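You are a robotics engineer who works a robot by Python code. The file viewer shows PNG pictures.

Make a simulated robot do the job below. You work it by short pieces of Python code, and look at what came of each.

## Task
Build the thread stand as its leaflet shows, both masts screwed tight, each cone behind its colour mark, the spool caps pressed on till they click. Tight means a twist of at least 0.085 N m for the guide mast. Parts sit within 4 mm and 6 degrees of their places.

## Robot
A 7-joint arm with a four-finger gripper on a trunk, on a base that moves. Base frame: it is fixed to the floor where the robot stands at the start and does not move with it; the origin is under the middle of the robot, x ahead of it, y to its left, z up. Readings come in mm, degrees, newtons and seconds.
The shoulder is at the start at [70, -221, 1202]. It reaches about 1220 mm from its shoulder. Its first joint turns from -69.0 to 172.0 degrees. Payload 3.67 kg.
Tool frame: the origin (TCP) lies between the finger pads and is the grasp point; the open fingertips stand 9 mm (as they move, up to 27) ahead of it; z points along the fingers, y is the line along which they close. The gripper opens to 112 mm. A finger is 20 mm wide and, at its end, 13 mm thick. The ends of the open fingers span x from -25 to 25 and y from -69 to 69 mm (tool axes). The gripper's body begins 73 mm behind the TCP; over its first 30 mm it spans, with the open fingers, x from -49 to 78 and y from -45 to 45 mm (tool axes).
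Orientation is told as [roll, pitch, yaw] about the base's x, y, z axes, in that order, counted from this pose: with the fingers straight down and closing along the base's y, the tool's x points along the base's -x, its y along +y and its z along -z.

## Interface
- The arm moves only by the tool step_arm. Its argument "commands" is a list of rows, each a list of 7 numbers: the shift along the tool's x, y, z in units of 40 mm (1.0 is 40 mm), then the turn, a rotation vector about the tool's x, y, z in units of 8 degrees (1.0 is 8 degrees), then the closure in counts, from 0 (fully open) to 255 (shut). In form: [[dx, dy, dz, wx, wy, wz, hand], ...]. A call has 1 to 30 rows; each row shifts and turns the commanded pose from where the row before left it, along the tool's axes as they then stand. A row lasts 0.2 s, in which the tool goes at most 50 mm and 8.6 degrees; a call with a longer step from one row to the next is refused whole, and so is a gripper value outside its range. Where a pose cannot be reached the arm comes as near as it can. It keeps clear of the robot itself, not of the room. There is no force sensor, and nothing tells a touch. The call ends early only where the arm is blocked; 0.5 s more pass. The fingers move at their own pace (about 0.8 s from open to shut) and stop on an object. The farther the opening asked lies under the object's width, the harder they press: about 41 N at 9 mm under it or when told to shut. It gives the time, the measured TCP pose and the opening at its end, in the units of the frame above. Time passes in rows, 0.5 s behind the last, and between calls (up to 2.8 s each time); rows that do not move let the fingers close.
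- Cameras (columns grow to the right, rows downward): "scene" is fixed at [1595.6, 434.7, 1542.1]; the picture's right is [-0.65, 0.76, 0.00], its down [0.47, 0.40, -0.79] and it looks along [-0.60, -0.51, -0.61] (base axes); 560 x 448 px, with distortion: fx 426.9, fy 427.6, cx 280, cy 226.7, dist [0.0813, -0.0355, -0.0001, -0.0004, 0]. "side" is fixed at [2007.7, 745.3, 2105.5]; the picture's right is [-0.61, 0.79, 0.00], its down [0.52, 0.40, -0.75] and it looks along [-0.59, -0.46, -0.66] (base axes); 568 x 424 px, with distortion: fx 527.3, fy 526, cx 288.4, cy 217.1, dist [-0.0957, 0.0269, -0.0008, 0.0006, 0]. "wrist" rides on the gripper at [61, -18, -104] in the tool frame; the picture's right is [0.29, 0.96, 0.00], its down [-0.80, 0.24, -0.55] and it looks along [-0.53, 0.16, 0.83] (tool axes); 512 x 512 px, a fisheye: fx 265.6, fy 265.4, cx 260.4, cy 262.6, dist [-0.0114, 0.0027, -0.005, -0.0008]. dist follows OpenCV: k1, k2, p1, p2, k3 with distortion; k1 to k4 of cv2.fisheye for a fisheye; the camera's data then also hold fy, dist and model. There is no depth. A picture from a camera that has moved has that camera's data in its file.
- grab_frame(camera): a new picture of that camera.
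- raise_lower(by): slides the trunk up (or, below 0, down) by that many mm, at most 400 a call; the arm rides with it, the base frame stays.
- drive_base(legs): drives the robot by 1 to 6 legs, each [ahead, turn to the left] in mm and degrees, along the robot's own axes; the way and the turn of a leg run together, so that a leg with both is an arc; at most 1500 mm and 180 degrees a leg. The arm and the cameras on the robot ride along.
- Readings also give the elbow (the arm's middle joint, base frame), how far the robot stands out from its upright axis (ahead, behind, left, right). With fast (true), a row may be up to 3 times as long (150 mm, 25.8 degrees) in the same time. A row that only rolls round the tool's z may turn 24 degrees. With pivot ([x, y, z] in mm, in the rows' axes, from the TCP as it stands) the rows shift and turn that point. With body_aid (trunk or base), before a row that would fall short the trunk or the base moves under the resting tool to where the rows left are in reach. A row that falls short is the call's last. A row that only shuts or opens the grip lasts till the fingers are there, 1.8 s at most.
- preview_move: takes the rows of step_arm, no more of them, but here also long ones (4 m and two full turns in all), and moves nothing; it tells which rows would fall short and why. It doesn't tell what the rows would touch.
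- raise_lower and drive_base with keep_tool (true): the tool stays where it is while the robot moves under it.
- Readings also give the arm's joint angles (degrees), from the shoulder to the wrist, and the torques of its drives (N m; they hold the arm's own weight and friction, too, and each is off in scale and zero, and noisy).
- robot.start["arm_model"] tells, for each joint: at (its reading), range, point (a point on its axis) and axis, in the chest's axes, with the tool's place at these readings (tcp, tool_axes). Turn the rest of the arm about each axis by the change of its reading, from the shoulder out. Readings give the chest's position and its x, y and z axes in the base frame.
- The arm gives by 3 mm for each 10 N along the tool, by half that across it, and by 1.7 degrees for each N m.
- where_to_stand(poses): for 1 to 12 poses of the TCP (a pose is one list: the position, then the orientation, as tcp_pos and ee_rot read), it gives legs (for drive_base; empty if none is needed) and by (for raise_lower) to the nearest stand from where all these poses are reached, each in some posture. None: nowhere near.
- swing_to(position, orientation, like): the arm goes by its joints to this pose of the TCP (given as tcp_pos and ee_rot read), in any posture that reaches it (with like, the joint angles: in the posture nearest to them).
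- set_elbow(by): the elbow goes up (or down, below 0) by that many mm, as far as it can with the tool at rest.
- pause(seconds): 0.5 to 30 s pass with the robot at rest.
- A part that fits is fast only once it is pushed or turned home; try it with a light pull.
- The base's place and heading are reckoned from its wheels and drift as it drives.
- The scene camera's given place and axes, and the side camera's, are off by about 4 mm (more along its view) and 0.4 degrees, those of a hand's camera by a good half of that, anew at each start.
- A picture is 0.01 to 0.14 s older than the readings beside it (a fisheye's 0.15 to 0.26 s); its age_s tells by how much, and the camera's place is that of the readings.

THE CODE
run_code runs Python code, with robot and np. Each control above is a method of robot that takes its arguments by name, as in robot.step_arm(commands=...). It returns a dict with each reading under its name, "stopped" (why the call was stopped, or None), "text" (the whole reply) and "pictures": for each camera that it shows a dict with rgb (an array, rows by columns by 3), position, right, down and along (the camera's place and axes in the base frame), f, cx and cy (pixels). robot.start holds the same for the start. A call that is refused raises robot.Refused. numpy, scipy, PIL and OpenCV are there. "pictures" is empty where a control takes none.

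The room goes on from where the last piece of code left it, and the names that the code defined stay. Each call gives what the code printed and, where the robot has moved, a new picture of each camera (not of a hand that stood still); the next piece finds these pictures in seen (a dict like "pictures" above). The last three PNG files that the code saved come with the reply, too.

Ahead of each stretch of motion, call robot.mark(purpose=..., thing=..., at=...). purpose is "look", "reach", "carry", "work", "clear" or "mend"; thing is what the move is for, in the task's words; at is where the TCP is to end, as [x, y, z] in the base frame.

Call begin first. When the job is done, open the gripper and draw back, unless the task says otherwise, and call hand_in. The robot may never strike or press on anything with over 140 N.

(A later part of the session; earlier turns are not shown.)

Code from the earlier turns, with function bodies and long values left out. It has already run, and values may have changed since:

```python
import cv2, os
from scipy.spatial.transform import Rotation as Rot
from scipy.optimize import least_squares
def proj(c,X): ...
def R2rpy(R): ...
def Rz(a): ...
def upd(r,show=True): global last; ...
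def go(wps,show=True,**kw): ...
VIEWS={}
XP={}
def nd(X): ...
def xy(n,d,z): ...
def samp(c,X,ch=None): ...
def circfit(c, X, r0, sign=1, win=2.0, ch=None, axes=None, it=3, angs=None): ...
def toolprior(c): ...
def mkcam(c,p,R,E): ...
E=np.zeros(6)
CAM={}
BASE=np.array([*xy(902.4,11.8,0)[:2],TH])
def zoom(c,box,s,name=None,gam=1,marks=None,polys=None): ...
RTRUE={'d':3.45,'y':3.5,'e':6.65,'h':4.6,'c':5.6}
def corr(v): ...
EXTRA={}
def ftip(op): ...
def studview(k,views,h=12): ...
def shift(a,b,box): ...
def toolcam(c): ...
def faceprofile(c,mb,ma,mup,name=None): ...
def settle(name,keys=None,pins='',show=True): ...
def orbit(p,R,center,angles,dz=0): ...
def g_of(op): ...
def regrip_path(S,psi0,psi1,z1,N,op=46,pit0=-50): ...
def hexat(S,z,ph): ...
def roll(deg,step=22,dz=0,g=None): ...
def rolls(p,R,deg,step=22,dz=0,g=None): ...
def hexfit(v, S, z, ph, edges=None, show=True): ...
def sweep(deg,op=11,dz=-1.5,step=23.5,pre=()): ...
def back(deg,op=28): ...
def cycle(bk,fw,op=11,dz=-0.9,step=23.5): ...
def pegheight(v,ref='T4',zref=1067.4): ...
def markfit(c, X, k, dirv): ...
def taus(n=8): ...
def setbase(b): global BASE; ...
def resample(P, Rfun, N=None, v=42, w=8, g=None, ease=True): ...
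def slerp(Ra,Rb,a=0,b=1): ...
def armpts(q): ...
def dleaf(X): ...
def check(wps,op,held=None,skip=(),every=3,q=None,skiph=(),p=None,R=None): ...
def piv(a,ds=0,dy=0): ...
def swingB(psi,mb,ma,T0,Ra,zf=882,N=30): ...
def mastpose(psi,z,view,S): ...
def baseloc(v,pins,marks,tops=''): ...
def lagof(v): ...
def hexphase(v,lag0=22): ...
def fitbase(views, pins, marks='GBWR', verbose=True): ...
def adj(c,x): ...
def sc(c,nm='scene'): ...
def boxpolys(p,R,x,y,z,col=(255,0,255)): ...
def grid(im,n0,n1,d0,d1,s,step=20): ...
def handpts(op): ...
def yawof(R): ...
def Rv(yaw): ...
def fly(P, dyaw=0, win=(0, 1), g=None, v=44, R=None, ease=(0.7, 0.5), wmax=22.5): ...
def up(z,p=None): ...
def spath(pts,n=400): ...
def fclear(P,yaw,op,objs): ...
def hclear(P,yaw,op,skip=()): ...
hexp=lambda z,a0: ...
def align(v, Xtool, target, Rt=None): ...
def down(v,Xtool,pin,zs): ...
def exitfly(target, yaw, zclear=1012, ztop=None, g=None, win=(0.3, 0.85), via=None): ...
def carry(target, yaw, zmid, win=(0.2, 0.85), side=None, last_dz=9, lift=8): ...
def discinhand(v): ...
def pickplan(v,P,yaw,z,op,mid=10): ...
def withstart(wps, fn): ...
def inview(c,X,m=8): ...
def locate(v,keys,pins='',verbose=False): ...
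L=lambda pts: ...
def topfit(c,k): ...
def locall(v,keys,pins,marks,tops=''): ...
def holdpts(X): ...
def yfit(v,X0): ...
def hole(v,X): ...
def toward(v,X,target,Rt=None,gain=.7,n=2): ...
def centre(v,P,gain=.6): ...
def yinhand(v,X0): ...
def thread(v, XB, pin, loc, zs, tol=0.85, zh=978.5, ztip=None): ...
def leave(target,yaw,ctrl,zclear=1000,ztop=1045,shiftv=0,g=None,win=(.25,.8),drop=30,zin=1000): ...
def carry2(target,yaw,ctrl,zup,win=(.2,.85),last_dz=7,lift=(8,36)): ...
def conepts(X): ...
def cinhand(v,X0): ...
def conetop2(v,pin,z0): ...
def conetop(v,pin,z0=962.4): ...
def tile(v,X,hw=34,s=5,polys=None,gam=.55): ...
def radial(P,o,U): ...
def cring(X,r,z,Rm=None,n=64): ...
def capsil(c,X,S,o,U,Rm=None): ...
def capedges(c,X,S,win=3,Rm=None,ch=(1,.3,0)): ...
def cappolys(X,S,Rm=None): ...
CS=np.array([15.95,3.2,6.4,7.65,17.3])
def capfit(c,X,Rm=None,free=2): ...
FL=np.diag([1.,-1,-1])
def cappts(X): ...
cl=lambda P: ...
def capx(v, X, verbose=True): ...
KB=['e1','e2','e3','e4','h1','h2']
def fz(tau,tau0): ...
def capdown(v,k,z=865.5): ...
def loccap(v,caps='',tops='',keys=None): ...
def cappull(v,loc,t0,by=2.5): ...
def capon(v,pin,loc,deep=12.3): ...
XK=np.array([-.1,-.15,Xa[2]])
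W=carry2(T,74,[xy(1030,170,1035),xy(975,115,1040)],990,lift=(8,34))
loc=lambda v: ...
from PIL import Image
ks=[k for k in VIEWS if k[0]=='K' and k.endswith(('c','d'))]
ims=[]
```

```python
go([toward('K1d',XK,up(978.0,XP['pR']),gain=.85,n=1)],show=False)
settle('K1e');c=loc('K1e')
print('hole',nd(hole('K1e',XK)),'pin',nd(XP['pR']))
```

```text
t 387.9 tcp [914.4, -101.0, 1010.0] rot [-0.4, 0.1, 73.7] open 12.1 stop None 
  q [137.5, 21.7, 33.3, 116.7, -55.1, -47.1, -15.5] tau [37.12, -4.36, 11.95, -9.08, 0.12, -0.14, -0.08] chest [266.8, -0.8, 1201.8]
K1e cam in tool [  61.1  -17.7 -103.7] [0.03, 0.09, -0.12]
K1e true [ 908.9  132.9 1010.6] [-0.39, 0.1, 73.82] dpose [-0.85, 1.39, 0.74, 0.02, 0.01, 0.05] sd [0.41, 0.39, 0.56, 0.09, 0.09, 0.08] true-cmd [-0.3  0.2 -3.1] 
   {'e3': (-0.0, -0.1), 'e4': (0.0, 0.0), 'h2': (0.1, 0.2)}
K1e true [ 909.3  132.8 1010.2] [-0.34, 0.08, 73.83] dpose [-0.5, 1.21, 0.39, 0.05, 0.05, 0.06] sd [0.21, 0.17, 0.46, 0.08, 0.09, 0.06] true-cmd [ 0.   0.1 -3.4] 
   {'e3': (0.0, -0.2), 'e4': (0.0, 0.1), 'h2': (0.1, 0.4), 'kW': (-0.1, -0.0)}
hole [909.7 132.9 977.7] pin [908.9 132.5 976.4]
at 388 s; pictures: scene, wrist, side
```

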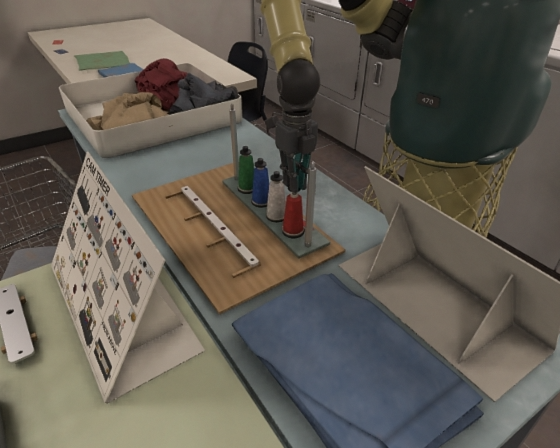

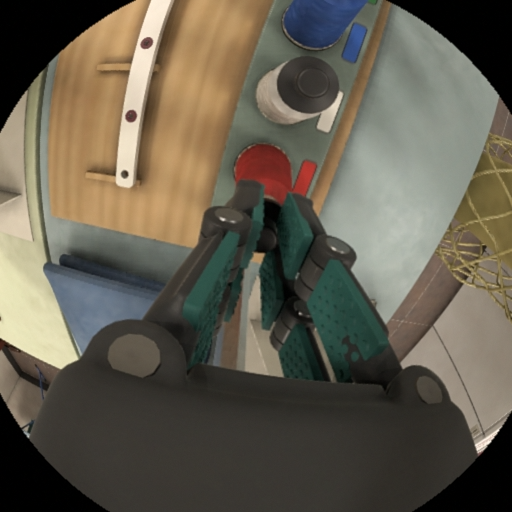

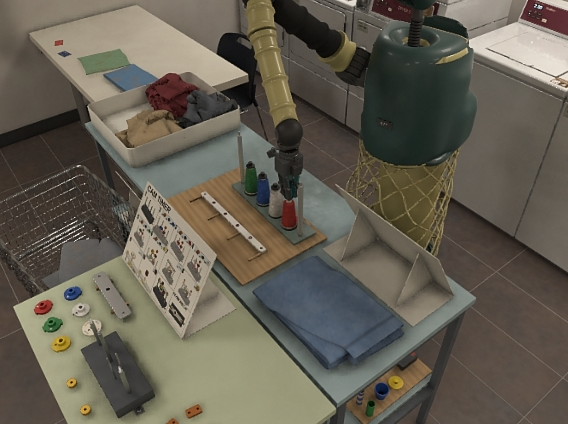

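```python
t0=capon('K1e',XP['pR'],loc)
```

```text
on the pin: bottom (reading) 967.9 [38.12, -3.56, 11.24, -8.36, -0.2, -0.34, 0.01]
K1e0 cam in tool [  60.2  -18.  -102.7] [0.02, 0.0, -0.18]
K1ep cam in tool [  60.5  -17.  -104.7] [0.11, 0.02, -0.14]
K1ep true [908.4 132.5 998. ] [0.06, -0.05, 73.98] dpose [-0.5, 0.29, 0.47, -0.0, 0.0, 0.01] sd [0.37, 0.34, 0.49, 0.09, 0.09, 0.08] true-cmd [-0.5  0.1  8.1] 
   {'e3': (-0.0, -0.1), 'e4': (0.0, 0.0), 'h2': (0.0, 0.1)}
K1ep true [909.  132.7 997.4] [0.13, -0.03, 73.95] dpose [0.12, 0.3, -0.09, -0.0, 0.08, -0.01] sd [0.2, 0.15, 0.45, 0.07, 0.1, 0.06] true-cmd [0.1 0.3 7.5] 
   {'e3': (0.0, -0.2), 'e4': (0.0, 0.1), 'h2': (0.1, 0.3), 'kW': (-0.2, 0.0)}
>> pressed: read 997.2 true 997.4 bottom 964.9 F 22.3 [24.38, -5.67, 5.2, -3.39, -0.13, 0.34, 0.07] cap [-0.9 -0.1]
at 391 s; pictures: scene, wrist, side
```

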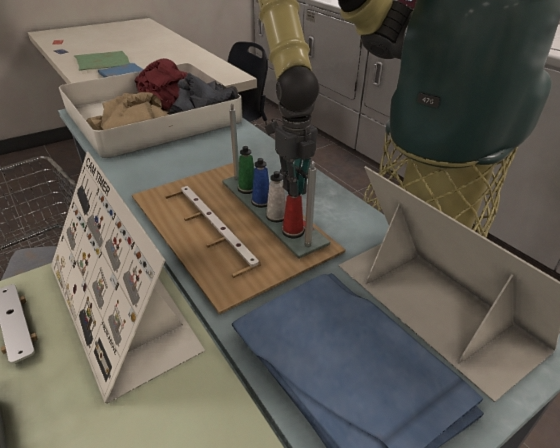

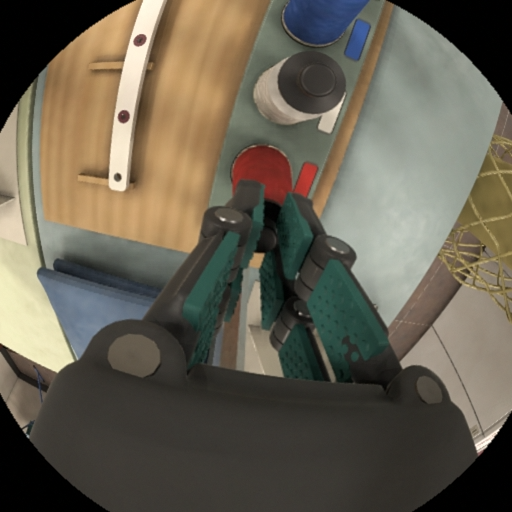

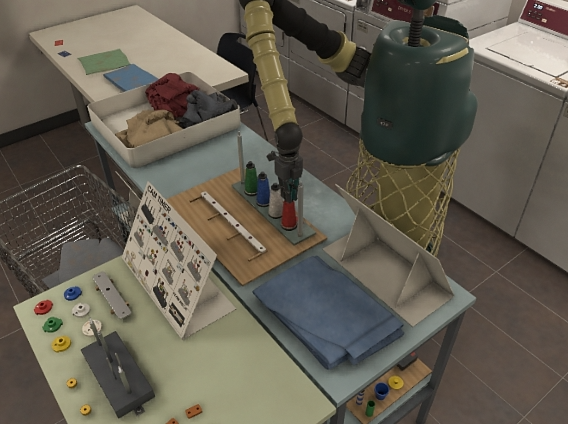

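```python
cappull('K1e',loc,t0,by=2.8)
```

```text
K1eq cam in tool [  60.   -18.1 -105.3] [0.12, 0.05, -0.13]
K1eq true [908.7 132.7 998.2] [0.29, -0.03, 73.91] dpose [-0.82, 0.4, 0.27, -0.01, 0.02, 0.04] sd [0.38, 0.35, 0.48, 0.09, 0.1, 0.08] true-cmd [-0.2  0.3 -5.5] 
   {'e3': (-0.0, -0.1), 'e4': (0.0, 0.0), 'h2': (0.1, 0.1)}
K1eq true [909.2 132.7 997.7] [0.37, -0.04, 73.91] dpose [-0.29, 0.27, -0.14, 0.02, 0.1, 0.04] sd [0.21, 0.15, 0.46, 0.07, 0.1, 0.06] true-cmd [ 0.4  0.3 -5.9] 
   {'e3': (0.0, -0.2), 'e4': (0.0, 0.1), 'h2': (0.1, 0.3), 'kW': (-0.1, -0.0)}
>> pull: read 997.3 true 997.7 free would be 1000.2 F -6.5 [41.12, -3.16, 13.26, -10.02, -0.19, -0.18, -0.11] cap [-0.9 -0.2]
at 392 s; pictures: scene, wrist, side
```

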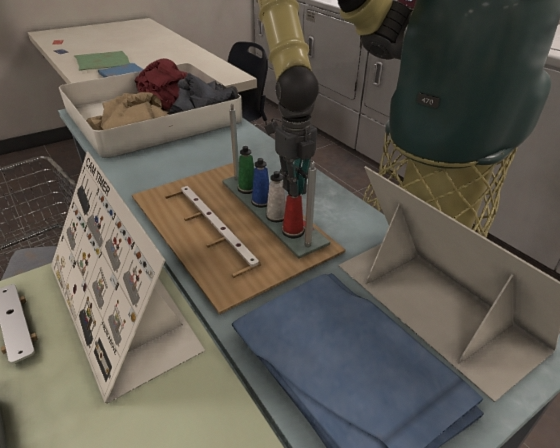

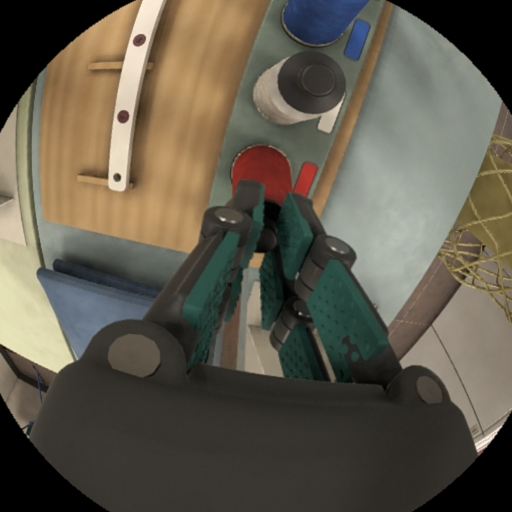

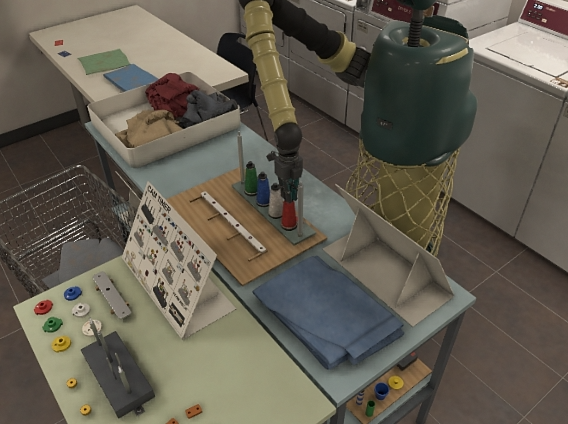

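```python
EXTRA['capR']=(*XP['pR'][:2],8,981.5)
BC=(XP['h1']+XP['h2'])/2;print(nd(BC),{k:nd(XP[k]).round(2) for k in KB})
u=XP['h2']-XP['h1'];YB=np.degrees(np.arctan2(u[1],u[0]));print('bar heading',YB,np.linalg.norm(u))
u2=XP['s2']-XP['s1'];YM=np.degrees(np.arctan2(u2[1],u2[0]));print('mast heading',YM,np.linalg.norm(u2),nd(XP['s1']),nd(XP['s2']))
OFF=xy(0.3,-.2,-2.8)-xy(0,0,0)
W=leave(up(887,BC),YB,[xy(1000,70,1030)],zclear=1018,ztop=1035,g=g_of(36),zin=980)
check(W,30,every=1)
print(ftip(22),ftip(36),g_of(36),g_of(22),g_of(15))
```

```text
[1054.2  -17.8  847.4] {'e1': array([1054.3, -137.8,  847.4]), 'e2': array([1054.2,  -58. ,  847.4]), 'e3': array([1054.3,   22.1,  847.4]), 'e4': array([1054.2,  102.1,  847.4]), 'h1': array([1054.2, -202.8,  847.4]), 'h2': array([1054.2,  167.1,  847.4])}
bar heading 75.45707709678868 369.94822468471403
mast heading 73.8682815022128 369.99999999999994 [ 900.5 -172.3  852. ] [910.7 197.5 852. ]
0 [ 909.  132. 1018.] [ 0.  0. 74.] step 14 0.0 q [137.  22.  34. 116. -54. -49. -16.] hand (9, 'mastB') held (999, '') arm (62, 'mastB') elbow z 1541.0
1 [ 932.  115. 1026.] [ 0.  0. 74.] step 30 0.0 q [137.  24.  34. 114. -54. -51. -19.] hand (15, 'capR') held (999, '') arm (79, 'mastB') elbow z 1535.0
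2 [ 961.   89. 1021.] [ 0.  0. 74.] step 39 0.1 q [136.  27.  32. 112. -55. -52. -23.] hand (23, 'capW') held (999, '') arm (98, 'mastB') elbow z 1523.0
3 [ 988.   62. 1011.] [ 0.  0. 74.] step 39 0.4 q [135.  29.  31. 109. -56. -53. -27.] hand (38, 'coneW') held (999, '') arm (120, 'mastB') elbow z 1509.0
4 [1013.   35.  996.] [ 0.  0. 75.] step 39 0.4 q [134.  31.  30. 107. -57. -53. -30.] hand (58, 'coneW') held (999, '') arm (144, 'mastB') elbow z 1493.0
5 [1034.   10.  975.] [ 0.  0. 75.] step 39 0.4 q [132.  33.  29. 105. -58. -53. -33.] hand (77, 'coneW') held (999, '') arm (150, 'capW') elbow z 1475.0
6 [1050.  -12.  946.] [ 0.  0. 75.] step 39 0.2 q [129.  34.  28. 103. -59. -51. -35.] hand (89, 'coneB') held (999, '') arm (136, 'capB') elbow z 1456.0
7 [1054.  -18.  920.] [ 0.  0. 75.] step 27 0.0 q [127.  34.  27. 102. -61. -49. -35.] hand (88, 'coneB') held (999, '') arm (122, 'capB') elbow z 1442.0
8 [1054.  -18.  899.] [ 0.  0. 75.] step 21 0.0 q [125.  33.  27. 102. -61. -48. -35.] hand (84, 'coneB') held (999, '') arm (110, 'coneB') elbow z 1432.0
9 [1054.  -18.  890.] [ 0.  0. 75.] step 9 0.0 q [125.  33.  26. 102. -62. -47. -35.] hand (84, 'coneB') held (999, '') arm (105, 'coneB') elbow z 1427.0
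min joint margin 28 hand (9, 'mastB') held (999, '') arm (62, 'mastB') leaflet 101.0
26.99410261279508 26.535325740117184 173.2546749777382 205.0445235975067 220.93944790739093
at 392 s; pictures: none, as the robot has not moved
```

```python
robot.mark(purpose='clear',thing='spool cap',at=[float(x) for x in up(1016,XP['pR'])])
go([dict(g=g_of(23))],show=False)
print(last['opening'] if 'opening' in last else last.keys())
W=leave(up(887,BC),YB,[xy(1000,70,1030)],zclear=1018,ztop=1035,g=g_of(36),zin=980)
robot.mark(purpose='reach',thing='guide bar',at=[float(x) for x in up(864.5,BC)])
go(W)
c=settle('R1',KB,'')
print('bar centre in tool',c['TR'].T@(BC-c['Tp']),'dir',c['TR'].T@u/370)
```

```text
23.3
t 394.6 tcp [1017.0, -284.7, 886.6] rot [0.1, 0.1, 75.2] open 36.1 stop None 
  q [124.6, 32.9, 25.6, 101.8, -61.6, -46.2, -34.8] tau [40.66, -9.33, 13.52, -6.53, 0.06, -0.05, -0.01] chest [268.5, 0.1, 1203.2]
  err [ 1.3 -2.8 -3.2] [ 0.1 -0.2 -0.3] rows 10
t 395.1 tcp [1017.0, -284.5, 886.8] rot [0.1, 0.1, 75.2] open 36.1 stop None 
  q [124.7, 32.9, 25.5, 101.9, -61.6, -46.1, -34.7] tau [42.86, -9.45, 13.51, -5.5, 0.08, -0.2, 0.01] chest [268.4, -0.0, 1203.2]
R1 cam in tool [  59.1  -16.6 -102.4] [0.13, -0.02, -0.11]
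R1 true [1054.1  -18.6  885.8] [0.06, 0.06, 75.3] dpose [-0.83, 0.77, -0.15, 0.09, -0.01, 0.06] sd [0.08, 0.09, 0.11, 0.07, 0.1, 0.03] true-cmd [ 0.2 -1.  -4. ] 
   {'e1': (-0.1, 0.0), 'e2': (0.1, -0.0), 'e3': (0.0, 0.0), 'e4': (-0.0, 0.0)}
bar centre in tool [-0.8 -0.1 38.4] dir [-1.  0. -0.]
at 395 s; pictures: scene, wrist, side
```

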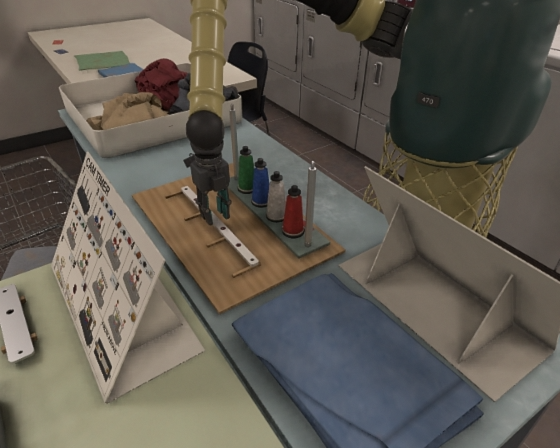

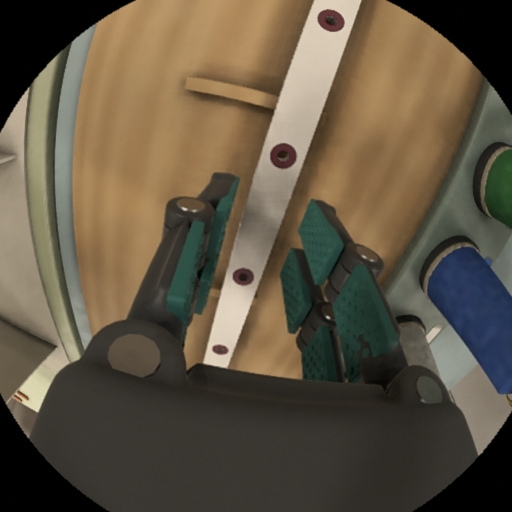

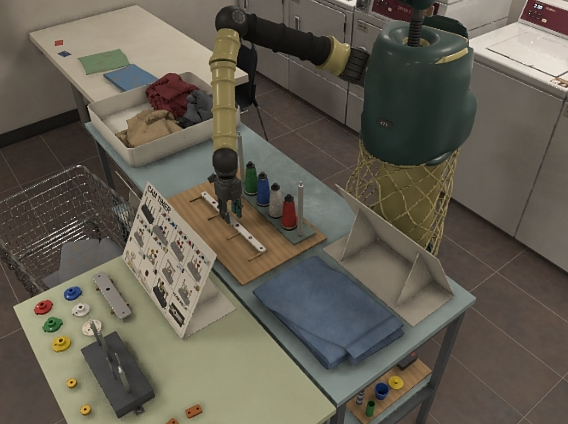

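```python
p=centre('R1',BC,.6);dz=863.8-CAM['R1']['Tp'][2]
go([dict(p=p+[0,0,dz*.62],n=1),dict(p=p+[0,0,dz],n=1)],show=False)
c=settle('R2',KB,'')
print('bar centre in tool',c['TR'].T@(BC-c['Tp']),'dir',np.degrees(c['TR'].T@u/370))
```

```text
t 396.6 tcp [1013.5, -281.9, 863.9] rot [0.2, 0.1, 75.2] open 36.1 stop None 
  q [122.8, 32.6, 25.5, 101.6, -63.0, -44.7, -33.7] tau [43.06, -9.59, 13.22, -5.7, 0.18, -0.12, -0.03] chest [268.4, 0.2, 1202.7]
R2 cam in tool [  61.3  -19.1 -103.9] [0.06, -0.17, -0.2]
R2 true [1053.3  -18.4  864.3] [0.07, 0.07, 75.24] dpose [0.87, -0.12, 0.47, 0.02, -0.01, 0.0] sd [0.06, 0.09, 0.2, 0.08, 0.1, 0.05] true-cmd [-0.6 -1.2 -3.5] 
   {'e2': (0.0, -0.0), 'e3': (0.0, 0.0), 'e4': (-0.3, -0.0), 'h2': (0.9, 0.1)}
bar centre in tool [-0.6 -0.9 16.8] dir [-57.3   0.2  -0.1]
at 397 s; pictures: scene, wrist, side
```

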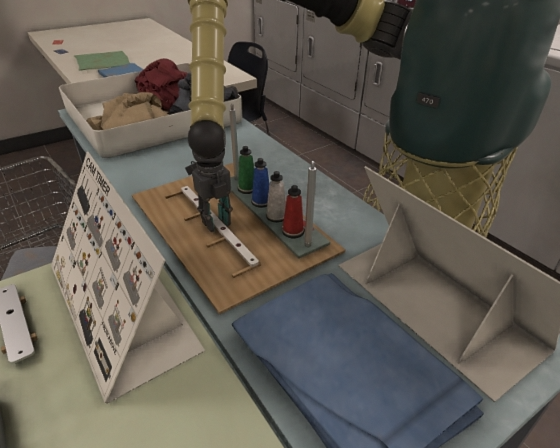

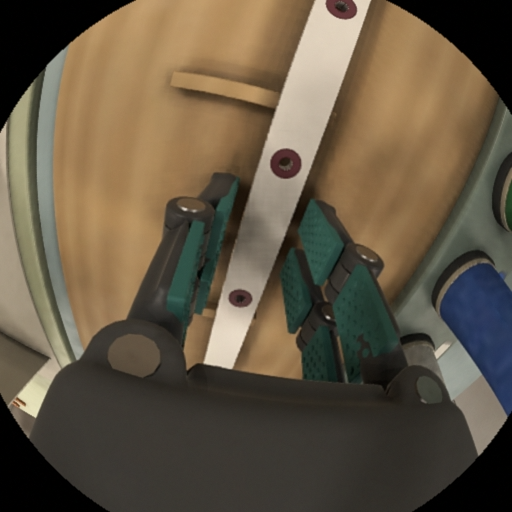

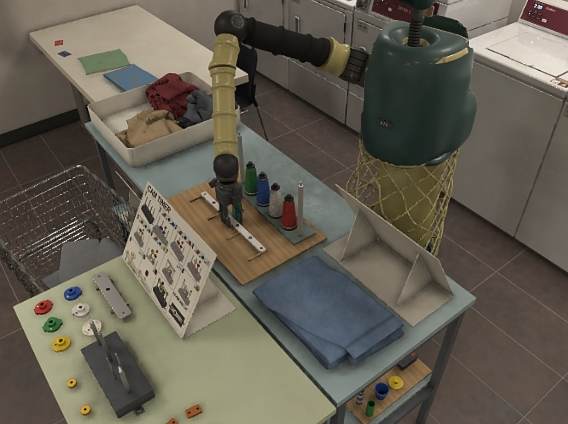

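```python
MC=(XP['s1']+XP['s2'])/2
robot.mark(purpose='carry',thing='guide bar',at=[float(x) for x in up(1065.5+24.7,MC)])
go([dict(g=g_of(14))])
c=settle('R3',['e1','e2','e3'],'')
print('bar centre in tool',c['TR'].T@(BC-c['Tp']),'dir',np.degrees(c['TR'].T@u/370))
BP=np.array([[x,y,z] for x in np.linspace(-200,200,81) for y in(-11,0,11) for z in(16.8,24.8)])
OFF=xy(-.5,-.5,-3.2)-xy(0,0,0)
W=carry2(up(1113,MC),YM,[xy(1030,-13,1090),xy(985,-3,1150),xy(925,10,1140)],960,lift=(8,34),last_dz=8)
check(W,20,BP,every=1)
```

```text
t 397.4 tcp [1013.0, -281.9, 864.0] rot [0.2, 0.0, 75.2] open 21.8 stop None 
  q [122.8, 32.6, 25.5, 101.6, -62.9, -44.8, -33.8] tau [43.32, -9.77, 13.9, -5.58, 0.02, 0.03, -0.03] chest [266.7, -1.2, 1201.3]
  err [-2.9 -0.5 -3.8] [ 0.2 -0.1 -0.3] rows 1
t 397.9 tcp [1013.1, -281.9, 864.1] rot [0.2, 0.0, 75.2] open 21.8 stop None 
  q [122.8, 32.6, 25.5, 101.6, -62.9, -44.8, -33.8] tau [42.3, -9.27, 14.64, -6.54, 0.13, -0.02, -0.17] chest [266.7, -1.2, 1201.4]
R3 cam in tool [  61.3  -19.3 -103.9] [0.11, -0.11, -0.16]
R3 true [1054.2  -18.4  863.8] [0.09, 0.01, 75.34] dpose [2.1, -0.24, -0.15, 0.01, -0.01, 0.11] sd [0.07, 0.09, 0.21, 0.1, 0.1, 0.07] true-cmd [ 0.2 -1.2 -4. ] 
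   {'e2': (-0.1, -0.0), 'e3': (0.1, 0.0)}
bar centre in tool [-0.5 -0.1 16.4] dir [-57.3   0.1  -0. ]
0 [1054.  -17.  876.] [ 0.  0. 75.] step 8 0.0 q [123.  33.  26. 101. -62. -46. -35.] hand (83, 'coneB') held (112, 'coneR') arm (97, 'coneB') elbow z 1420.0
1 [1054.  -17.  902.] [ 0.  0. 75.] step 26 0.0 q [126.  33.  26. 102. -61. -48. -35.] hand (84, 'coneB') held (112, 'coneR') arm (112, 'capB') elbow z 1434.0
2 [1051.  -17.  943.] [ 0.  0. 75.] step 42 0.0 q [129.  34.  27. 103. -60. -51. -36.] hand (92, 'coneB') held (109, 'coneR') arm (134, 'capB') elbow z 1454.0
3 [1043.  -15.  984.] [ 0.  0. 75.] step 42 0.2 q [133.  35.  28. 104. -58. -54. -36.] hand (93, 'coneB') held (102, 'coneR') arm (160, 'capB') elbow z 1475.0
4 [1032.  -13. 1025.] [ 0.  0. 75.] step 42 0.3 q [136.  35.  28. 106. -56. -57. -36.] hand (89, 'coneB') held (98, 'coneR') arm (171, 'mastA') elbow z 1495.0
5 [1017.  -10. 1063.] [ 0.  0. 75.] step 42 0.3 q [140.  36.  29. 107. -55. -59. -35.] hand (96, 'capB') held (88, 'mastB') arm (187, 'mastA') elbow z 1513.0
6 [ 995.   -5. 1098.] [ 0.  0. 74.] step 42 0.3 q [144.  36.  30. 109. -53. -62. -34.] hand (105, 'capB') held (67, 'mastB') arm (204, 'mastA') elbow z 1531.0
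7 [ 964.    1. 1125.] [ 0.  0. 74.] step 41 0.3 q [148.  36.  30. 113. -52. -63. -31.] hand (117, 'capB') held (40, 'mastB') arm (219, 'mastA') elbow z 1548.0
8 [ 925.   10. 1132.] [ 0.  0. 74.] step 41 0.1 q [150.  36.  30. 117. -52. -62. -28.] hand (121, 'capW') held (22, 'mastB') arm (224, 'mastA') elbow z 1561.0
9 [ 906.   13. 1124.] [ 0.  0. 74.] step 21 0.0 q [151.  36.  30. 120. -52. -61. -26.] hand (113, 'capW') held (14, 'mastB') arm (217, 'mastB') elbow z 1564.0
10 [ 906.   13. 1116.] [ 0.  0. 74.] step 8 0.0 q [151.  36.  30. 120. -53. -60. -26.] hand (105, 'capW') held (6, 'mastB') arm (211, 'mastB') elbow z 1562.0
min joint margin 19 hand (83, 'coneB') held (6, 'mastB') arm (97, 'coneB') leaflet 236.0
at 398 s; pictures: scene, wrist, side
```

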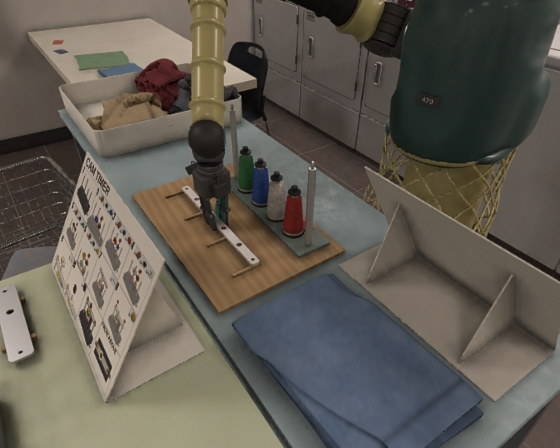

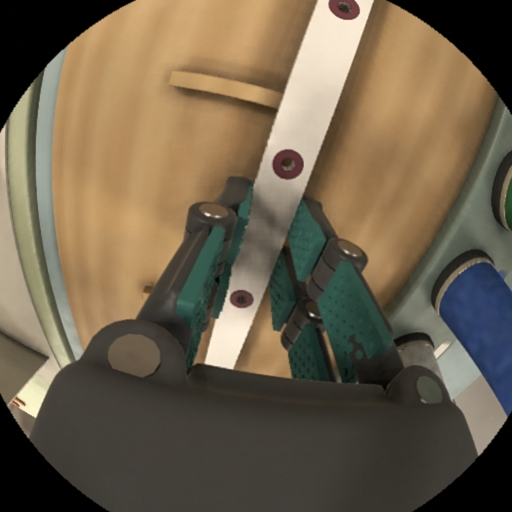

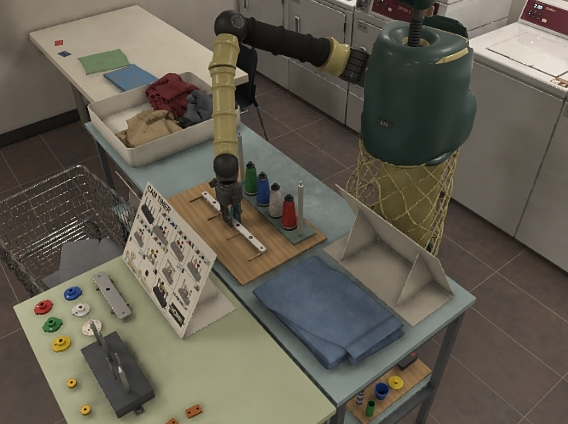

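```python
go(W)
c=settle('R4')
Image.fromarray(VIEWS['R4']['rgb']).resize((1280,1280),Image.BICUBIC).save('w.png')
```

```text
t 400.6 tcp [876.7, -216.7, 1114.1] rot [0.0, 0.1, 73.6] open 21.8 stop None 
  q [150.9, 36.1, 29.3, 121.3, -53.4, -59.1, -24.8] tau [29.52, -13.36, 13.68, -9.36, 0.08, -0.26, -0.02] chest [267.8, -1.0, 1202.6]
  err [-3.6 -1.7 -2.1] [ 0.1 -0.3 -0.3] rows 11
t 401.1 tcp [877.0, -216.7, 1114.0] rot [0.0, 0.1, 73.6] open 21.8 stop None 
  q [150.8, 36.1, 29.3, 121.3, -53.4, -59.2, -24.8] tau [29.68, -13.68, 13.26, -7.94, 0.26, -0.05, -0.05] chest [268.1, -1.1, 1202.6]
R4 cam in tool [  59.7  -18.5 -102.1] [0.02, -0.02, -0.1]
at 401 s; pictures: scene, wrist, side, w.png
```

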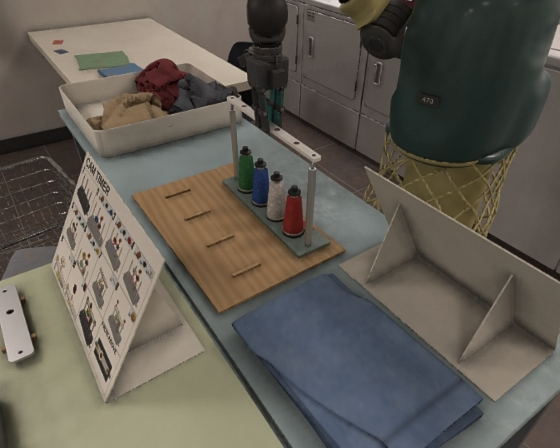

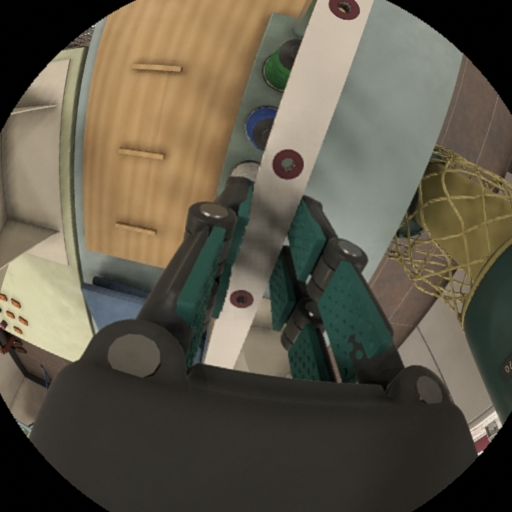

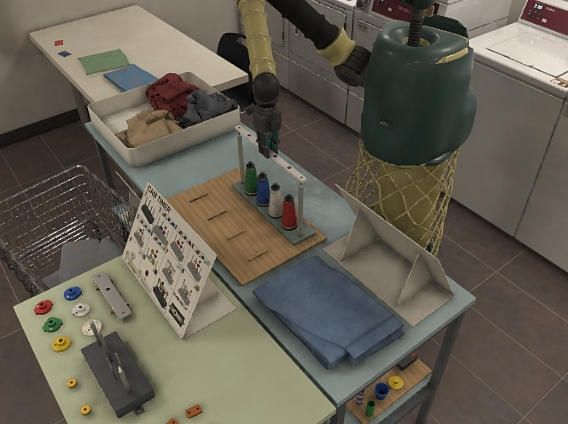

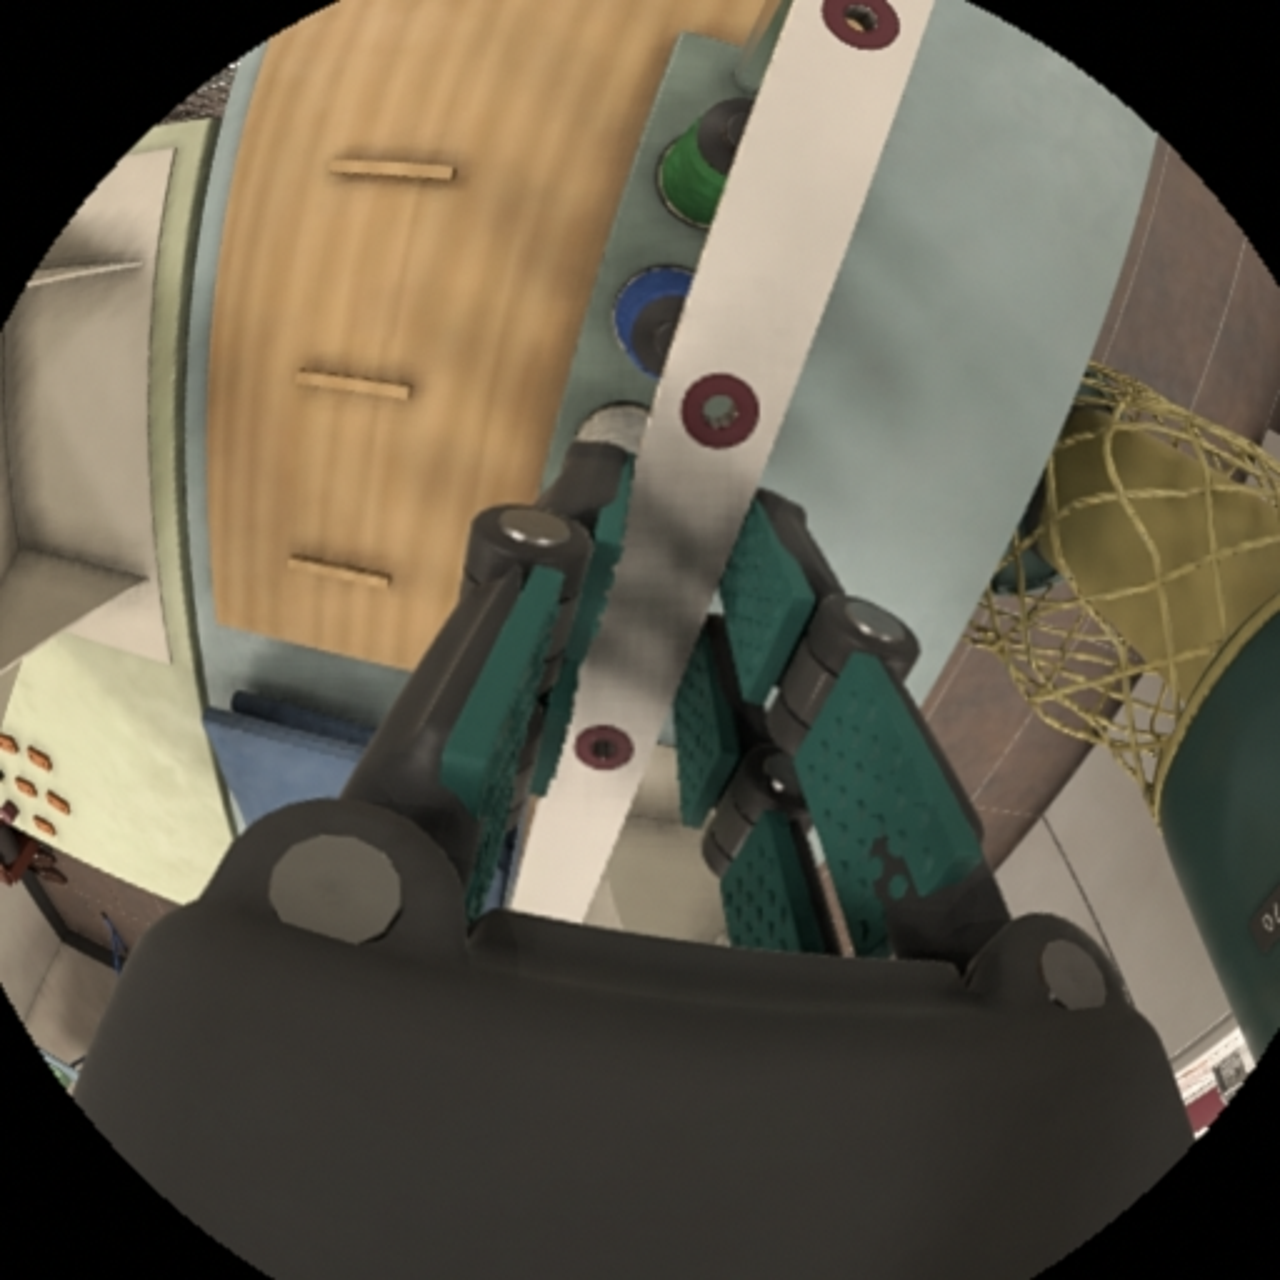

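```python
bn=Rz(BASE[2])[:,0];bd=Rz(BASE[2])[:,1];print(BASE,bn,bd)
def edge1(c,P,N,ch,sign,win=2.5,frac=.5):
    t=np.linspace(-win,win,41);I=samp(c,P[:,None,:]+t[None,:,None]*N[:,None,:],ch);g=np.gradient(I,axis=1)*sign
    w=np.clip(g-frac*g.max(1,keepdims=True),0,None);return (w*t).sum(1)/np.maximum(w.sum(1),1e-9),g.max(1)/(t[1]-t[0])
def occl(c,P,bar=True):
    # rough mask: picture area of the hand and the bar
    q=proj(c,P);ok=(np.hypot(q[:,0]-256,q[:,1]-256)<272)&(q.min(1)>3)&(q.max(1)<508)
    hand=np.array([(225,168),(255,168),(262,190),(325,192),(372,240),(410,350),(512,360),(512,512),(0,512),(0,340),(125,310),(180,235),(180,195)],np.float32)
    ok&=np.array([cv2.pointPolygonTest(hand,(float(a),float(b)),False)<0 for a,b in q])
    if bar:
        Pt=(P-c['Tp'])@c['TR'];ct=(c['position']-c['Tp'])@c['TR']
        for z in(16.5,24.6):
            y=ct[1]+(Pt[:,1]-ct[1])*(z-ct[2])/(Pt[:,2]-ct[2]);ok&=np.abs(y)>12.3
    return ok
# base far edge and end edge in earlier views
ss=np.arange(-200,200,6.)
for v in ['K3c','K3d','K3g','K2c','K2d','K2g','K4c','K4d','K4g','K1c','K1d','K1e','K1ep','R1','R2']:
    if v not in CAM: continue
    c=CAM[v];P=up(843.9,MC)+bn*42.5+ss[:,None]*bd;ok=occl(c,P,False)
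    e,g=edge1(c,P[ok],np.tile(bn,(ok.sum(),1)),(1,0,-1),1,5)
    print(v,nd(c['position']).round(0),ok.sum(),ss[ok][[0,-1]] if ok.sum() else '',(42.5+e[::4]).round(1))
```

```text
[ 879.7 -215.3  -16.1] [ 1.  -0.3 -0. ] [0.3 1.  0. ]
K3c [ 951. -150. 1116.] 67 [-200.  196.] [42.3 42.4 42.2 42.1 42.2 42.1 41.9 42.2 41.9 41.9 42.2 42.2 42.2 42.  41.9 42.1 42. ]
K3d [ 950. -148. 1111.] 67 [-200.  196.] [42.  42.1 41.9 41.8 41.9 42.  41.9 41.9 42.  41.9 42.2 42.  42.1 41.9 42.1 42.1 42.2]
K2c [ 941.  -77. 1114.] 62 [-200.  196.] [42.1 42.1 42.2 42.2 42.3 42.2 42.  42.1 42.1 42.  42.2 42.  42.3 42.1 42.  42.2]
K2d [ 942.  -78. 1111.] 61 [-200.  196.] [42.1 42.4 42.3 42.2 42.2 42.2 42.2 42.1 42.3 42.  42.1 41.9 42.2 42.2 42.  42. ]
K4c [ 929.   -7. 1118.] 34 [-134.   64.] [41.9 41.8 41.9 41.9 41.8 42.  41.9 42.  41.9]
K4d [ 931.   -6. 1112.] 33 [-134.   58.] [41.8 41.9 42.1 42.  41.9 42.  42.  42.  42. ]
K1c [ 926.   71. 1114.] 32 [-50. 136.] [41.8 42.  42.  41.8 41.8 42.  41.9 41.9]
K1d [ 927.   73. 1109.] 31 [-44. 136.] [41.9 42.  41.9 41.8 41.8 42.1 41.8 42. ]
K1e [ 926.   72. 1109.] 31 [-50. 130.] [41.8 41.9 41.9 41.8 41.8 42.1 41.7 42. ]
K1ep [ 927.   72. 1096.] 30 [-44. 130.] [41.9 41.9 42.1 41.9 41.8 41.9 41.9 41.8]
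R1 [1073.  -79.  984.] 25 [-152.   -8.] [39.9 39.9 41.5 46.8 47.4 47.3 43.9]
R2 [1072.  -78.  963.] 23 [-140.   -8.] [37.8 39.4 39.9 40.1 42.3 41.2]
at 401 s; pictures: none, as the robot has not moved
```

```python
tt=np.arange(-38,40,3.)
for v in ['K3c','K3d','K3e','K2c','K2d','CGc','CG']:
    if v not in CAM: continue
    c=CAM[v];P=up(843.9,MC)-bd*210+tt[:,None]*bn;ok=occl(c,P,False)
    if ok.sum()<3: continue
    e,g=edge1(c,P[ok],np.tile(-bd,(ok.sum(),1)),(1,0,-1),1,12)
    print(v,nd(c['position']).round(0),ok.sum(),tt[ok][[0,-1]],(210+e[::2]).round(1))
c0=mkcam(VIEWS['R4'],*toolprior(VIEWS['R4']),E);print(nd(c0['Tp']),R2rpy(c0['TR']),nd(c0['position']))
pl=[]
for k in 'GBW':
    for r,z,col in((15.9,963.7,(255,0,255)),(15.9,966.9,(255,0,255)),(7.7,981,(0,255,255))): pl.append((cring(up(z,XP['p'+k]),r,0),col))
pl.append((up(843.9,MC)+bn*42+ss[:,None]*bd,(255,255,0)))
a=zoom(c0,(220,0,320,190),6,gam=.7,polys=pl);b=zoom(c0,(220,0,320,190),6,gam=.7)
Image.fromarray(np.hstack([a,b])).save('w.png')
```

```text
K3c [ 951. -150. 1116.] 26 [-38.  37.] [213.1 208.5 205.7 202.1 198.7 205.1 204.8 204.7 204.9 204.7 204.8 204.9 204.7]
K3d [ 950. -148. 1111.] 26 [-38.  37.] [214.5 210.4 206.7 202.9 199.2 205.  204.7 204.8 204.8 204.7 204.7 205.  204.7]
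K3e [ 950. -148. 1099.] 26 [-38.  37.] [215.  211.3 207.4 203.6 199.8 205.  204.6 204.8 204.6 204.7 204.6 204.7 204.6]
K2c [ 941.  -77. 1114.] 26 [-38.  37.] [204.1 204.2 204.  203.8 220.9 212.2 218.6 204.4 204.2 204.1 204.  204.  204.1]
K2d [ 942.  -78. 1111.] 26 [-38.  37.] [204.2 204.2 204.2 203.7 221.1 211.  218.8 204.2 204.  204.  203.9 204.  204.1]
CGc [ 950. -148. 1185.] 26 [-38.  37.] [215.4 211.5 207.4 203.2 199.4 205.2 204.8 204.7 204.7 204.8 204.9 204.8 204.8]
[ 903.5   11.1 1113. ] [-0.   0.1 73.6] [ 920.7  -49.4 1211.7]
at 401 s; pictures: w.png
```

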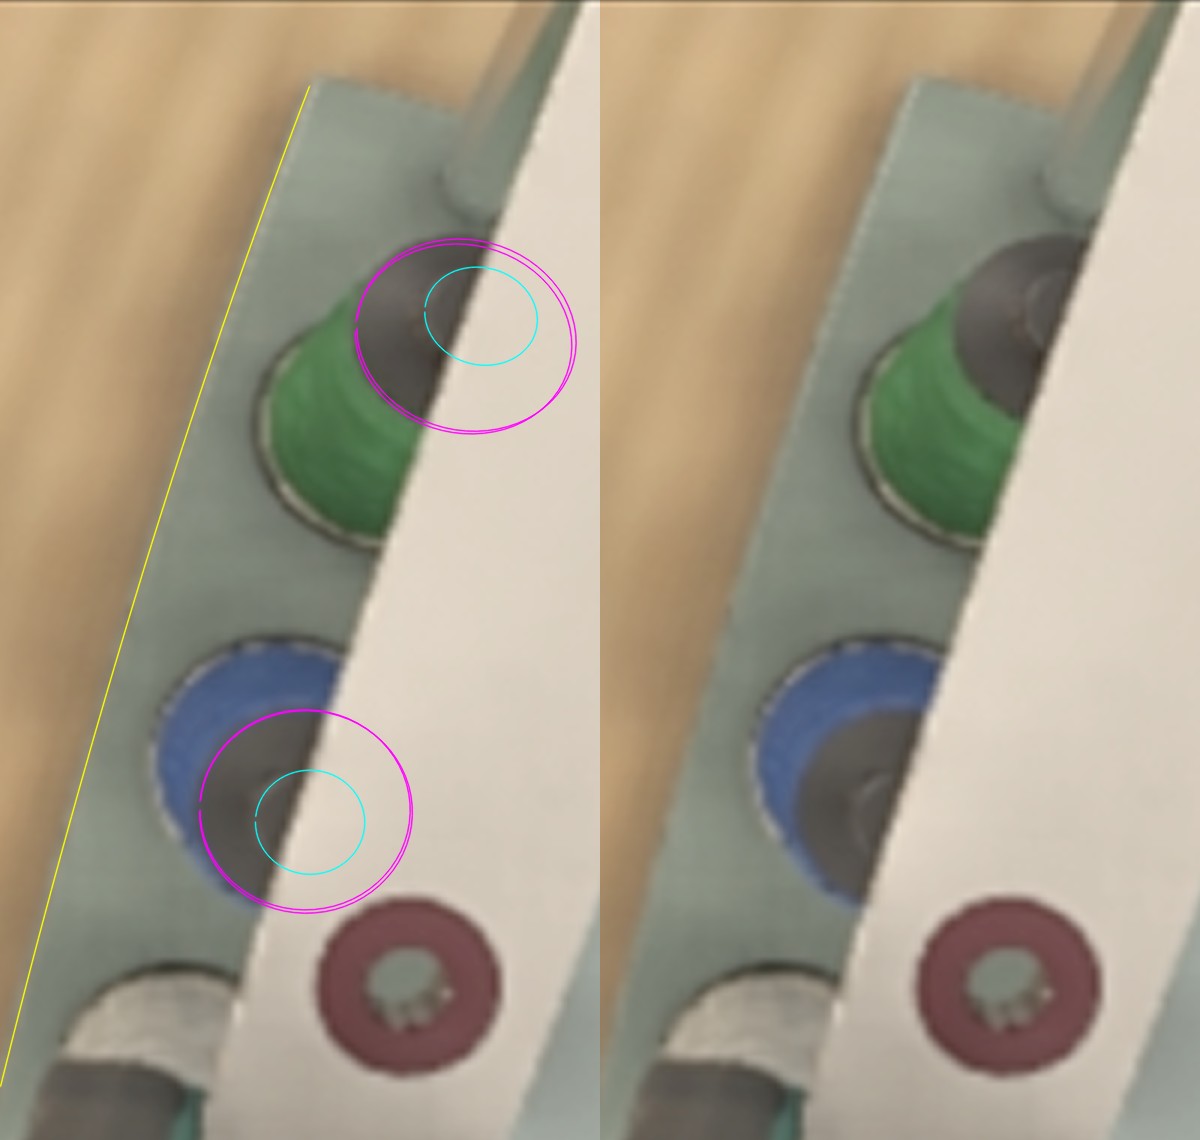

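```python
def locbar(v,verbose=True):
    V=VIEWS[v];p0,R0=toolprior(V);x=np.zeros(6)
    cam=lambda x:mkcam(V,p0+x[:3],Rot.from_rotvec(np.radians(x[3:])).as_matrix()@R0,E)
    for it in range(3):
        c=cam(x);G=[]
        for k,ch in(('G',(.2,1,0)),('B',(0,.2,1))):
            a=np.radians(np.arange(0,360,6.));U=np.c_[np.cos(a),np.sin(a),0*a];X=up(963.7,XP['p'+k])
            z=np.where(U@(c['position']-X)>15.9,0,3.2);P=X+15.95*U+z[:,None]*[0,0,1.];ok=occl(c,P)&occl(c,P+2*U)
            e,g=edge1(c,P[ok],U[ok],ch,1,2.2 if it==0 else 1.6);gd=g>8
            G.append(('cap'+k,P[ok][gd],U[ok][gd],e[gd],.6))
        P=up(843.9,MC)+bn*42+ss[:,None]*bd;ok=occl(c,P);N=np.tile(bn,(ok.sum(),1));e,g=edge1(c,P[ok],N,(1,0,-1),1,4);G.append(('far',P[ok],N,e,1.))
        P=up(843.9,MC)-bd*204.1+np.arange(20,39,3.)[:,None]*bn;ok=occl(c,P);N=np.tile(-bd,(ok.sum(),1));e,g=edge1(c,P[ok],N,(1,0,-1),1,4);G.append(('end',P[ok],N,e,1.3))
        ob=[]
        for nm,P,N,e,sg in G:
            if not len(P): continue
            q=proj(c,P+e[:,None]*N);T_=np.cross([0,0,1.],N);tq=proj(c,P+T_*.5)-proj(c,P-T_*.5);nq=np.c_[-tq[:,1],tq[:,0]];nq/=np.linalg.norm(nq,axis=1,keepdims=True)
            nq*=np.sign(((proj(c,P+N)-proj(c,P))*nq).sum(1))[:,None];ob.append((nm,P,q,nq,sg))
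        def res(x,det=None):
            cc=cam(x);r=[x[:3]/.8,x[3:]/.08]
            for nm,P,q,nq,sg in ob:
                e=((q-proj(cc,P))*nq).sum(1);r.append(e/sg)
                if det is not None: det[nm]=(len(e),round(e.mean(),2),round(e.std(),2))
            return np.concatenate(r)
        s=least_squares(res,x,loss='soft_l1');x=s.x
    det={};res(x,det);CAM[v]=cam(x);sd=np.sqrt(np.diag(np.linalg.inv(s.jac.T@s.jac)))
    if verbose: print(v,'true',nd(CAM[v]['Tp']),R2rpy(CAM[v]['TR']).round(2).tolist(),'dpose',x.round(2).tolist(),'sd',sd.round(2).tolist(),'true-cmd',nd(corr(v)[0]),'\n  ',{k:tuple(float(z) for z in d_) for k,d_ in det.items()})
    return CAM[v]
def inhand(v,verbose=True):
    # the bar's pose in the tool from three eyelets and its two long top edges
    tc=toolcam(VIEWS[v]);xs=np.array([120.,40,-40]);Q=[]
    for x_ in xs:
        X=np.array([x_-.5,-.1,16.5])
        for win in(2.4,1.5): X,r,e=circfit(tc,X,RTRUE['e'],1,win,None,it=2)
        Q.append(proj(tc,X)[0])
        if verbose: print('   eyelet',X.round(2).tolist(),round(r,2),round(e,2))
    Q=np.array(Q);L=np.c_[xs,0*xs,0*xs]
    f=lambda p:p[:3]+L@Rot.from_rotvec(np.radians([0,p[3],p[4]])).as_matrix().T
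    s=least_squares(lambda p:np.r_[(proj(tc,f(p))-Q).ravel()/.2,(p[2]-16.6)/.5,p[3]/.3],[-.5,-.1,16.5,0,0])
    p=s.x;M=Rot.from_rotvec(np.radians([0,p[3],p[4]])).as_matrix()
    if verbose: print('  bar in tool',p.round(2).tolist(),'res',(s.fun[:6]*.2).round(2).tolist())
    return p[:3],M
for v in('R2','R3','R4'): Xb,Mb=inhand(v)
c=locbar('R4')
def ends(v,Xb,Mb):
    out=[]
    for sg,k in((1,'s1'),(-1,'s2')):
        h=hole(v,Xb+Mb@np.array([185.*sg,0,7.8]));out.append(h);print('  hole',k,'off n,d',nd(h-XP[k])[:2].round(2).tolist(),'bottom z',h[2].round(2))
    return out
ends('R4',Xb,Mb);
```

```text
eyelet [119.35, -1.35, 16.5] 6.94 0.04
   eyelet [39.6, -1.11, 16.5] 6.88 0.04
   eyelet [-40.24, -0.87, 16.5] 6.9 0.06
  bar in tool [-0.45, -0.94, 16.77, -0.05, -0.16] res [0.01, -0.01, -0.0, 0.0, -0.0, 0.01]
   eyelet [119.68, -0.17, 16.5] 6.96 0.05
   eyelet [39.58, -0.08, 16.5] 6.9 0.05
   eyelet [-40.53, -0.05, 16.5] 6.96 0.05
  bar in tool [-0.4, -0.09, 16.37, 0.01, -0.05] res [0.02, 0.02, -0.05, -0.01, 0.04, -0.01]
   eyelet [119.68, -0.13, 16.5] 6.96 0.04
   eyelet [39.56, -0.06, 16.5] 6.89 0.05
   eyelet [-40.54, -0.06, 16.5] 6.95 0.06
  bar in tool [-0.41, -0.08, 16.36, 0.01, -0.03] res [0.02, 0.02, -0.05, -0.01, 0.03, -0.01]
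R4 true [ 903.    11.2 1112.3] [-0.01, 0.09, 73.65] dpose [-0.54, 0.25, -0.7, 0.02, 0.03, 0.01] sd [0.24, 0.24, 0.63, 0.08, 0.07, 0.07] true-cmd [-3.2 -1.9 -3.9] 
   {'capG': (27.0, 0.02, 0.31), 'capB': (27.0, 0.01, 0.26), 'far': (40.0, 0.05, 0.11), 'end': (7.0, -0.08, 0.12)}
  hole s1 off n,d [-3.18, -0.97] bottom z 1088.51
  hole s2 off n,d [-1.94, -1.0] bottom z 1087.84
at 401 s; pictures: none, as the robot has not moved
```

```python
XC=Xb+Mb@[0,0,7.8];RT=Rv(YM)@Mb.T
go([toward('R4',XC,up(1084.6,MC),RT,gain=.8)],show=False)
settle('R5');c=locbar('R5');ends('R5',Xb,Mb);
```

```text
t 402.3 tcp [879.9, -214.9, 1109.2] rot [-0.1, 0.1, 74.0] open 21.8 stop None 
  q [150.2, 35.9, 29.3, 120.9, -53.6, -58.9, -25.4] tau [30.63, -12.49, 13.94, -10.49, 0.1, -0.09, -0.18] chest [268.0, -1.1, 1202.6]
R5 cam in tool [  61.7  -19.6 -104.3] [-0.02, 0.18, -0.21]
R5 true [ 906.5   12.9 1109.1] [-0.06, 0.09, 74.15] dpose [0.37, 0.29, -0.27, 0.02, 0.02, 0.01] sd [0.23, 0.26, 0.62, 0.08, 0.07, 0.07] true-cmd [-1.7 -0.9 -3.6] 
   {'capG': (21.0, 0.03, 0.46), 'capB': (22.0, -0.04, 0.28), 'far': (40.0, 0.08, 0.12), 'end': (7.0, -0.05, 0.06)}
  hole s1 off n,d [1.98, 0.67] bottom z 1085.23
  hole s2 off n,d [-0.05, 0.72] bottom z 1084.59
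at 402 s; pictures: scene, wrist, side
```

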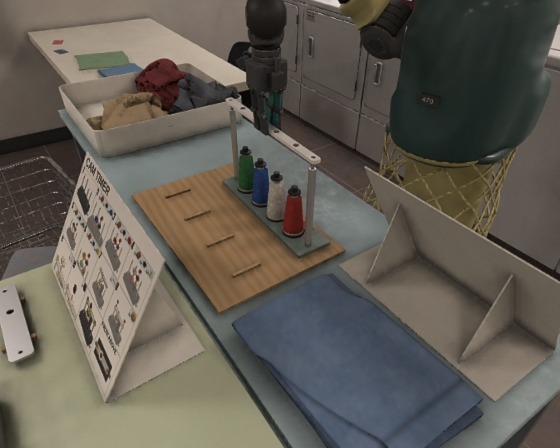

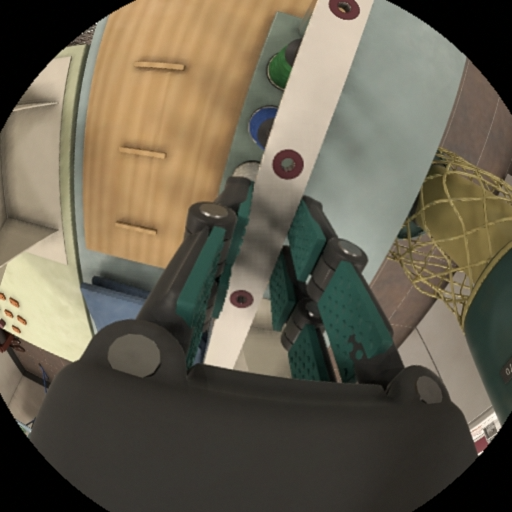

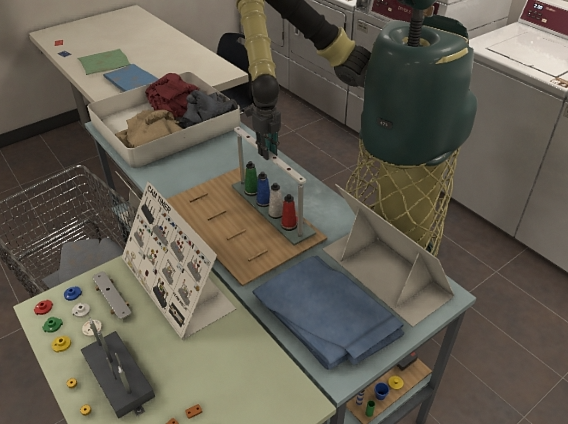

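```python
def partR(v,Rt,gain):
    R=CAM[v]['TR'];return Rot.from_rotvec(gain*Rot.from_matrix(Rt@R.T).as_rotvec()).as_matrix()@R
go([toward('R5',XC,up(1082.9,MC),partR('R5',RT,.5),gain=.6,n=1)],show=False)
settle('R6');c=locbar('R6');ends('R6',Xb,Mb);
```

```text
t 403.3 tcp [880.4, -214.9, 1108.8] rot [-0.1, 0.1, 74.0] open 21.8 stop None 
  q [150.1, 35.9, 29.3, 121.0, -53.6, -58.7, -25.3] tau [30.19, -13.68, 13.34, -9.32, 0.17, -0.09, 0.0] chest [268.0, -1.1, 1202.6]
R6 cam in tool [  61.   -17.9 -102.2] [0.08, 0.24, -0.18]
R6 true [ 905.9   13.1 1107.4] [-0.04, 0.14, 74.13] dpose [0.17, 0.19, -0.46, 0.02, 0.03, -0.01] sd [0.23, 0.26, 0.66, 0.08, 0.07, 0.07] true-cmd [-1.7 -0.3 -3.2] 
   {'capG': (21.0, 0.08, 0.44), 'capB': (22.0, -0.12, 0.23), 'far': (40.0, 0.08, 0.15), 'end': (7.0, 0.06, 0.07)}
  hole s1 off n,d [1.38, 0.88] bottom z 1083.71
  hole s2 off n,d [-0.53, 0.92] bottom z 1082.72
at 403 s; pictures: scene, wrist, side
```

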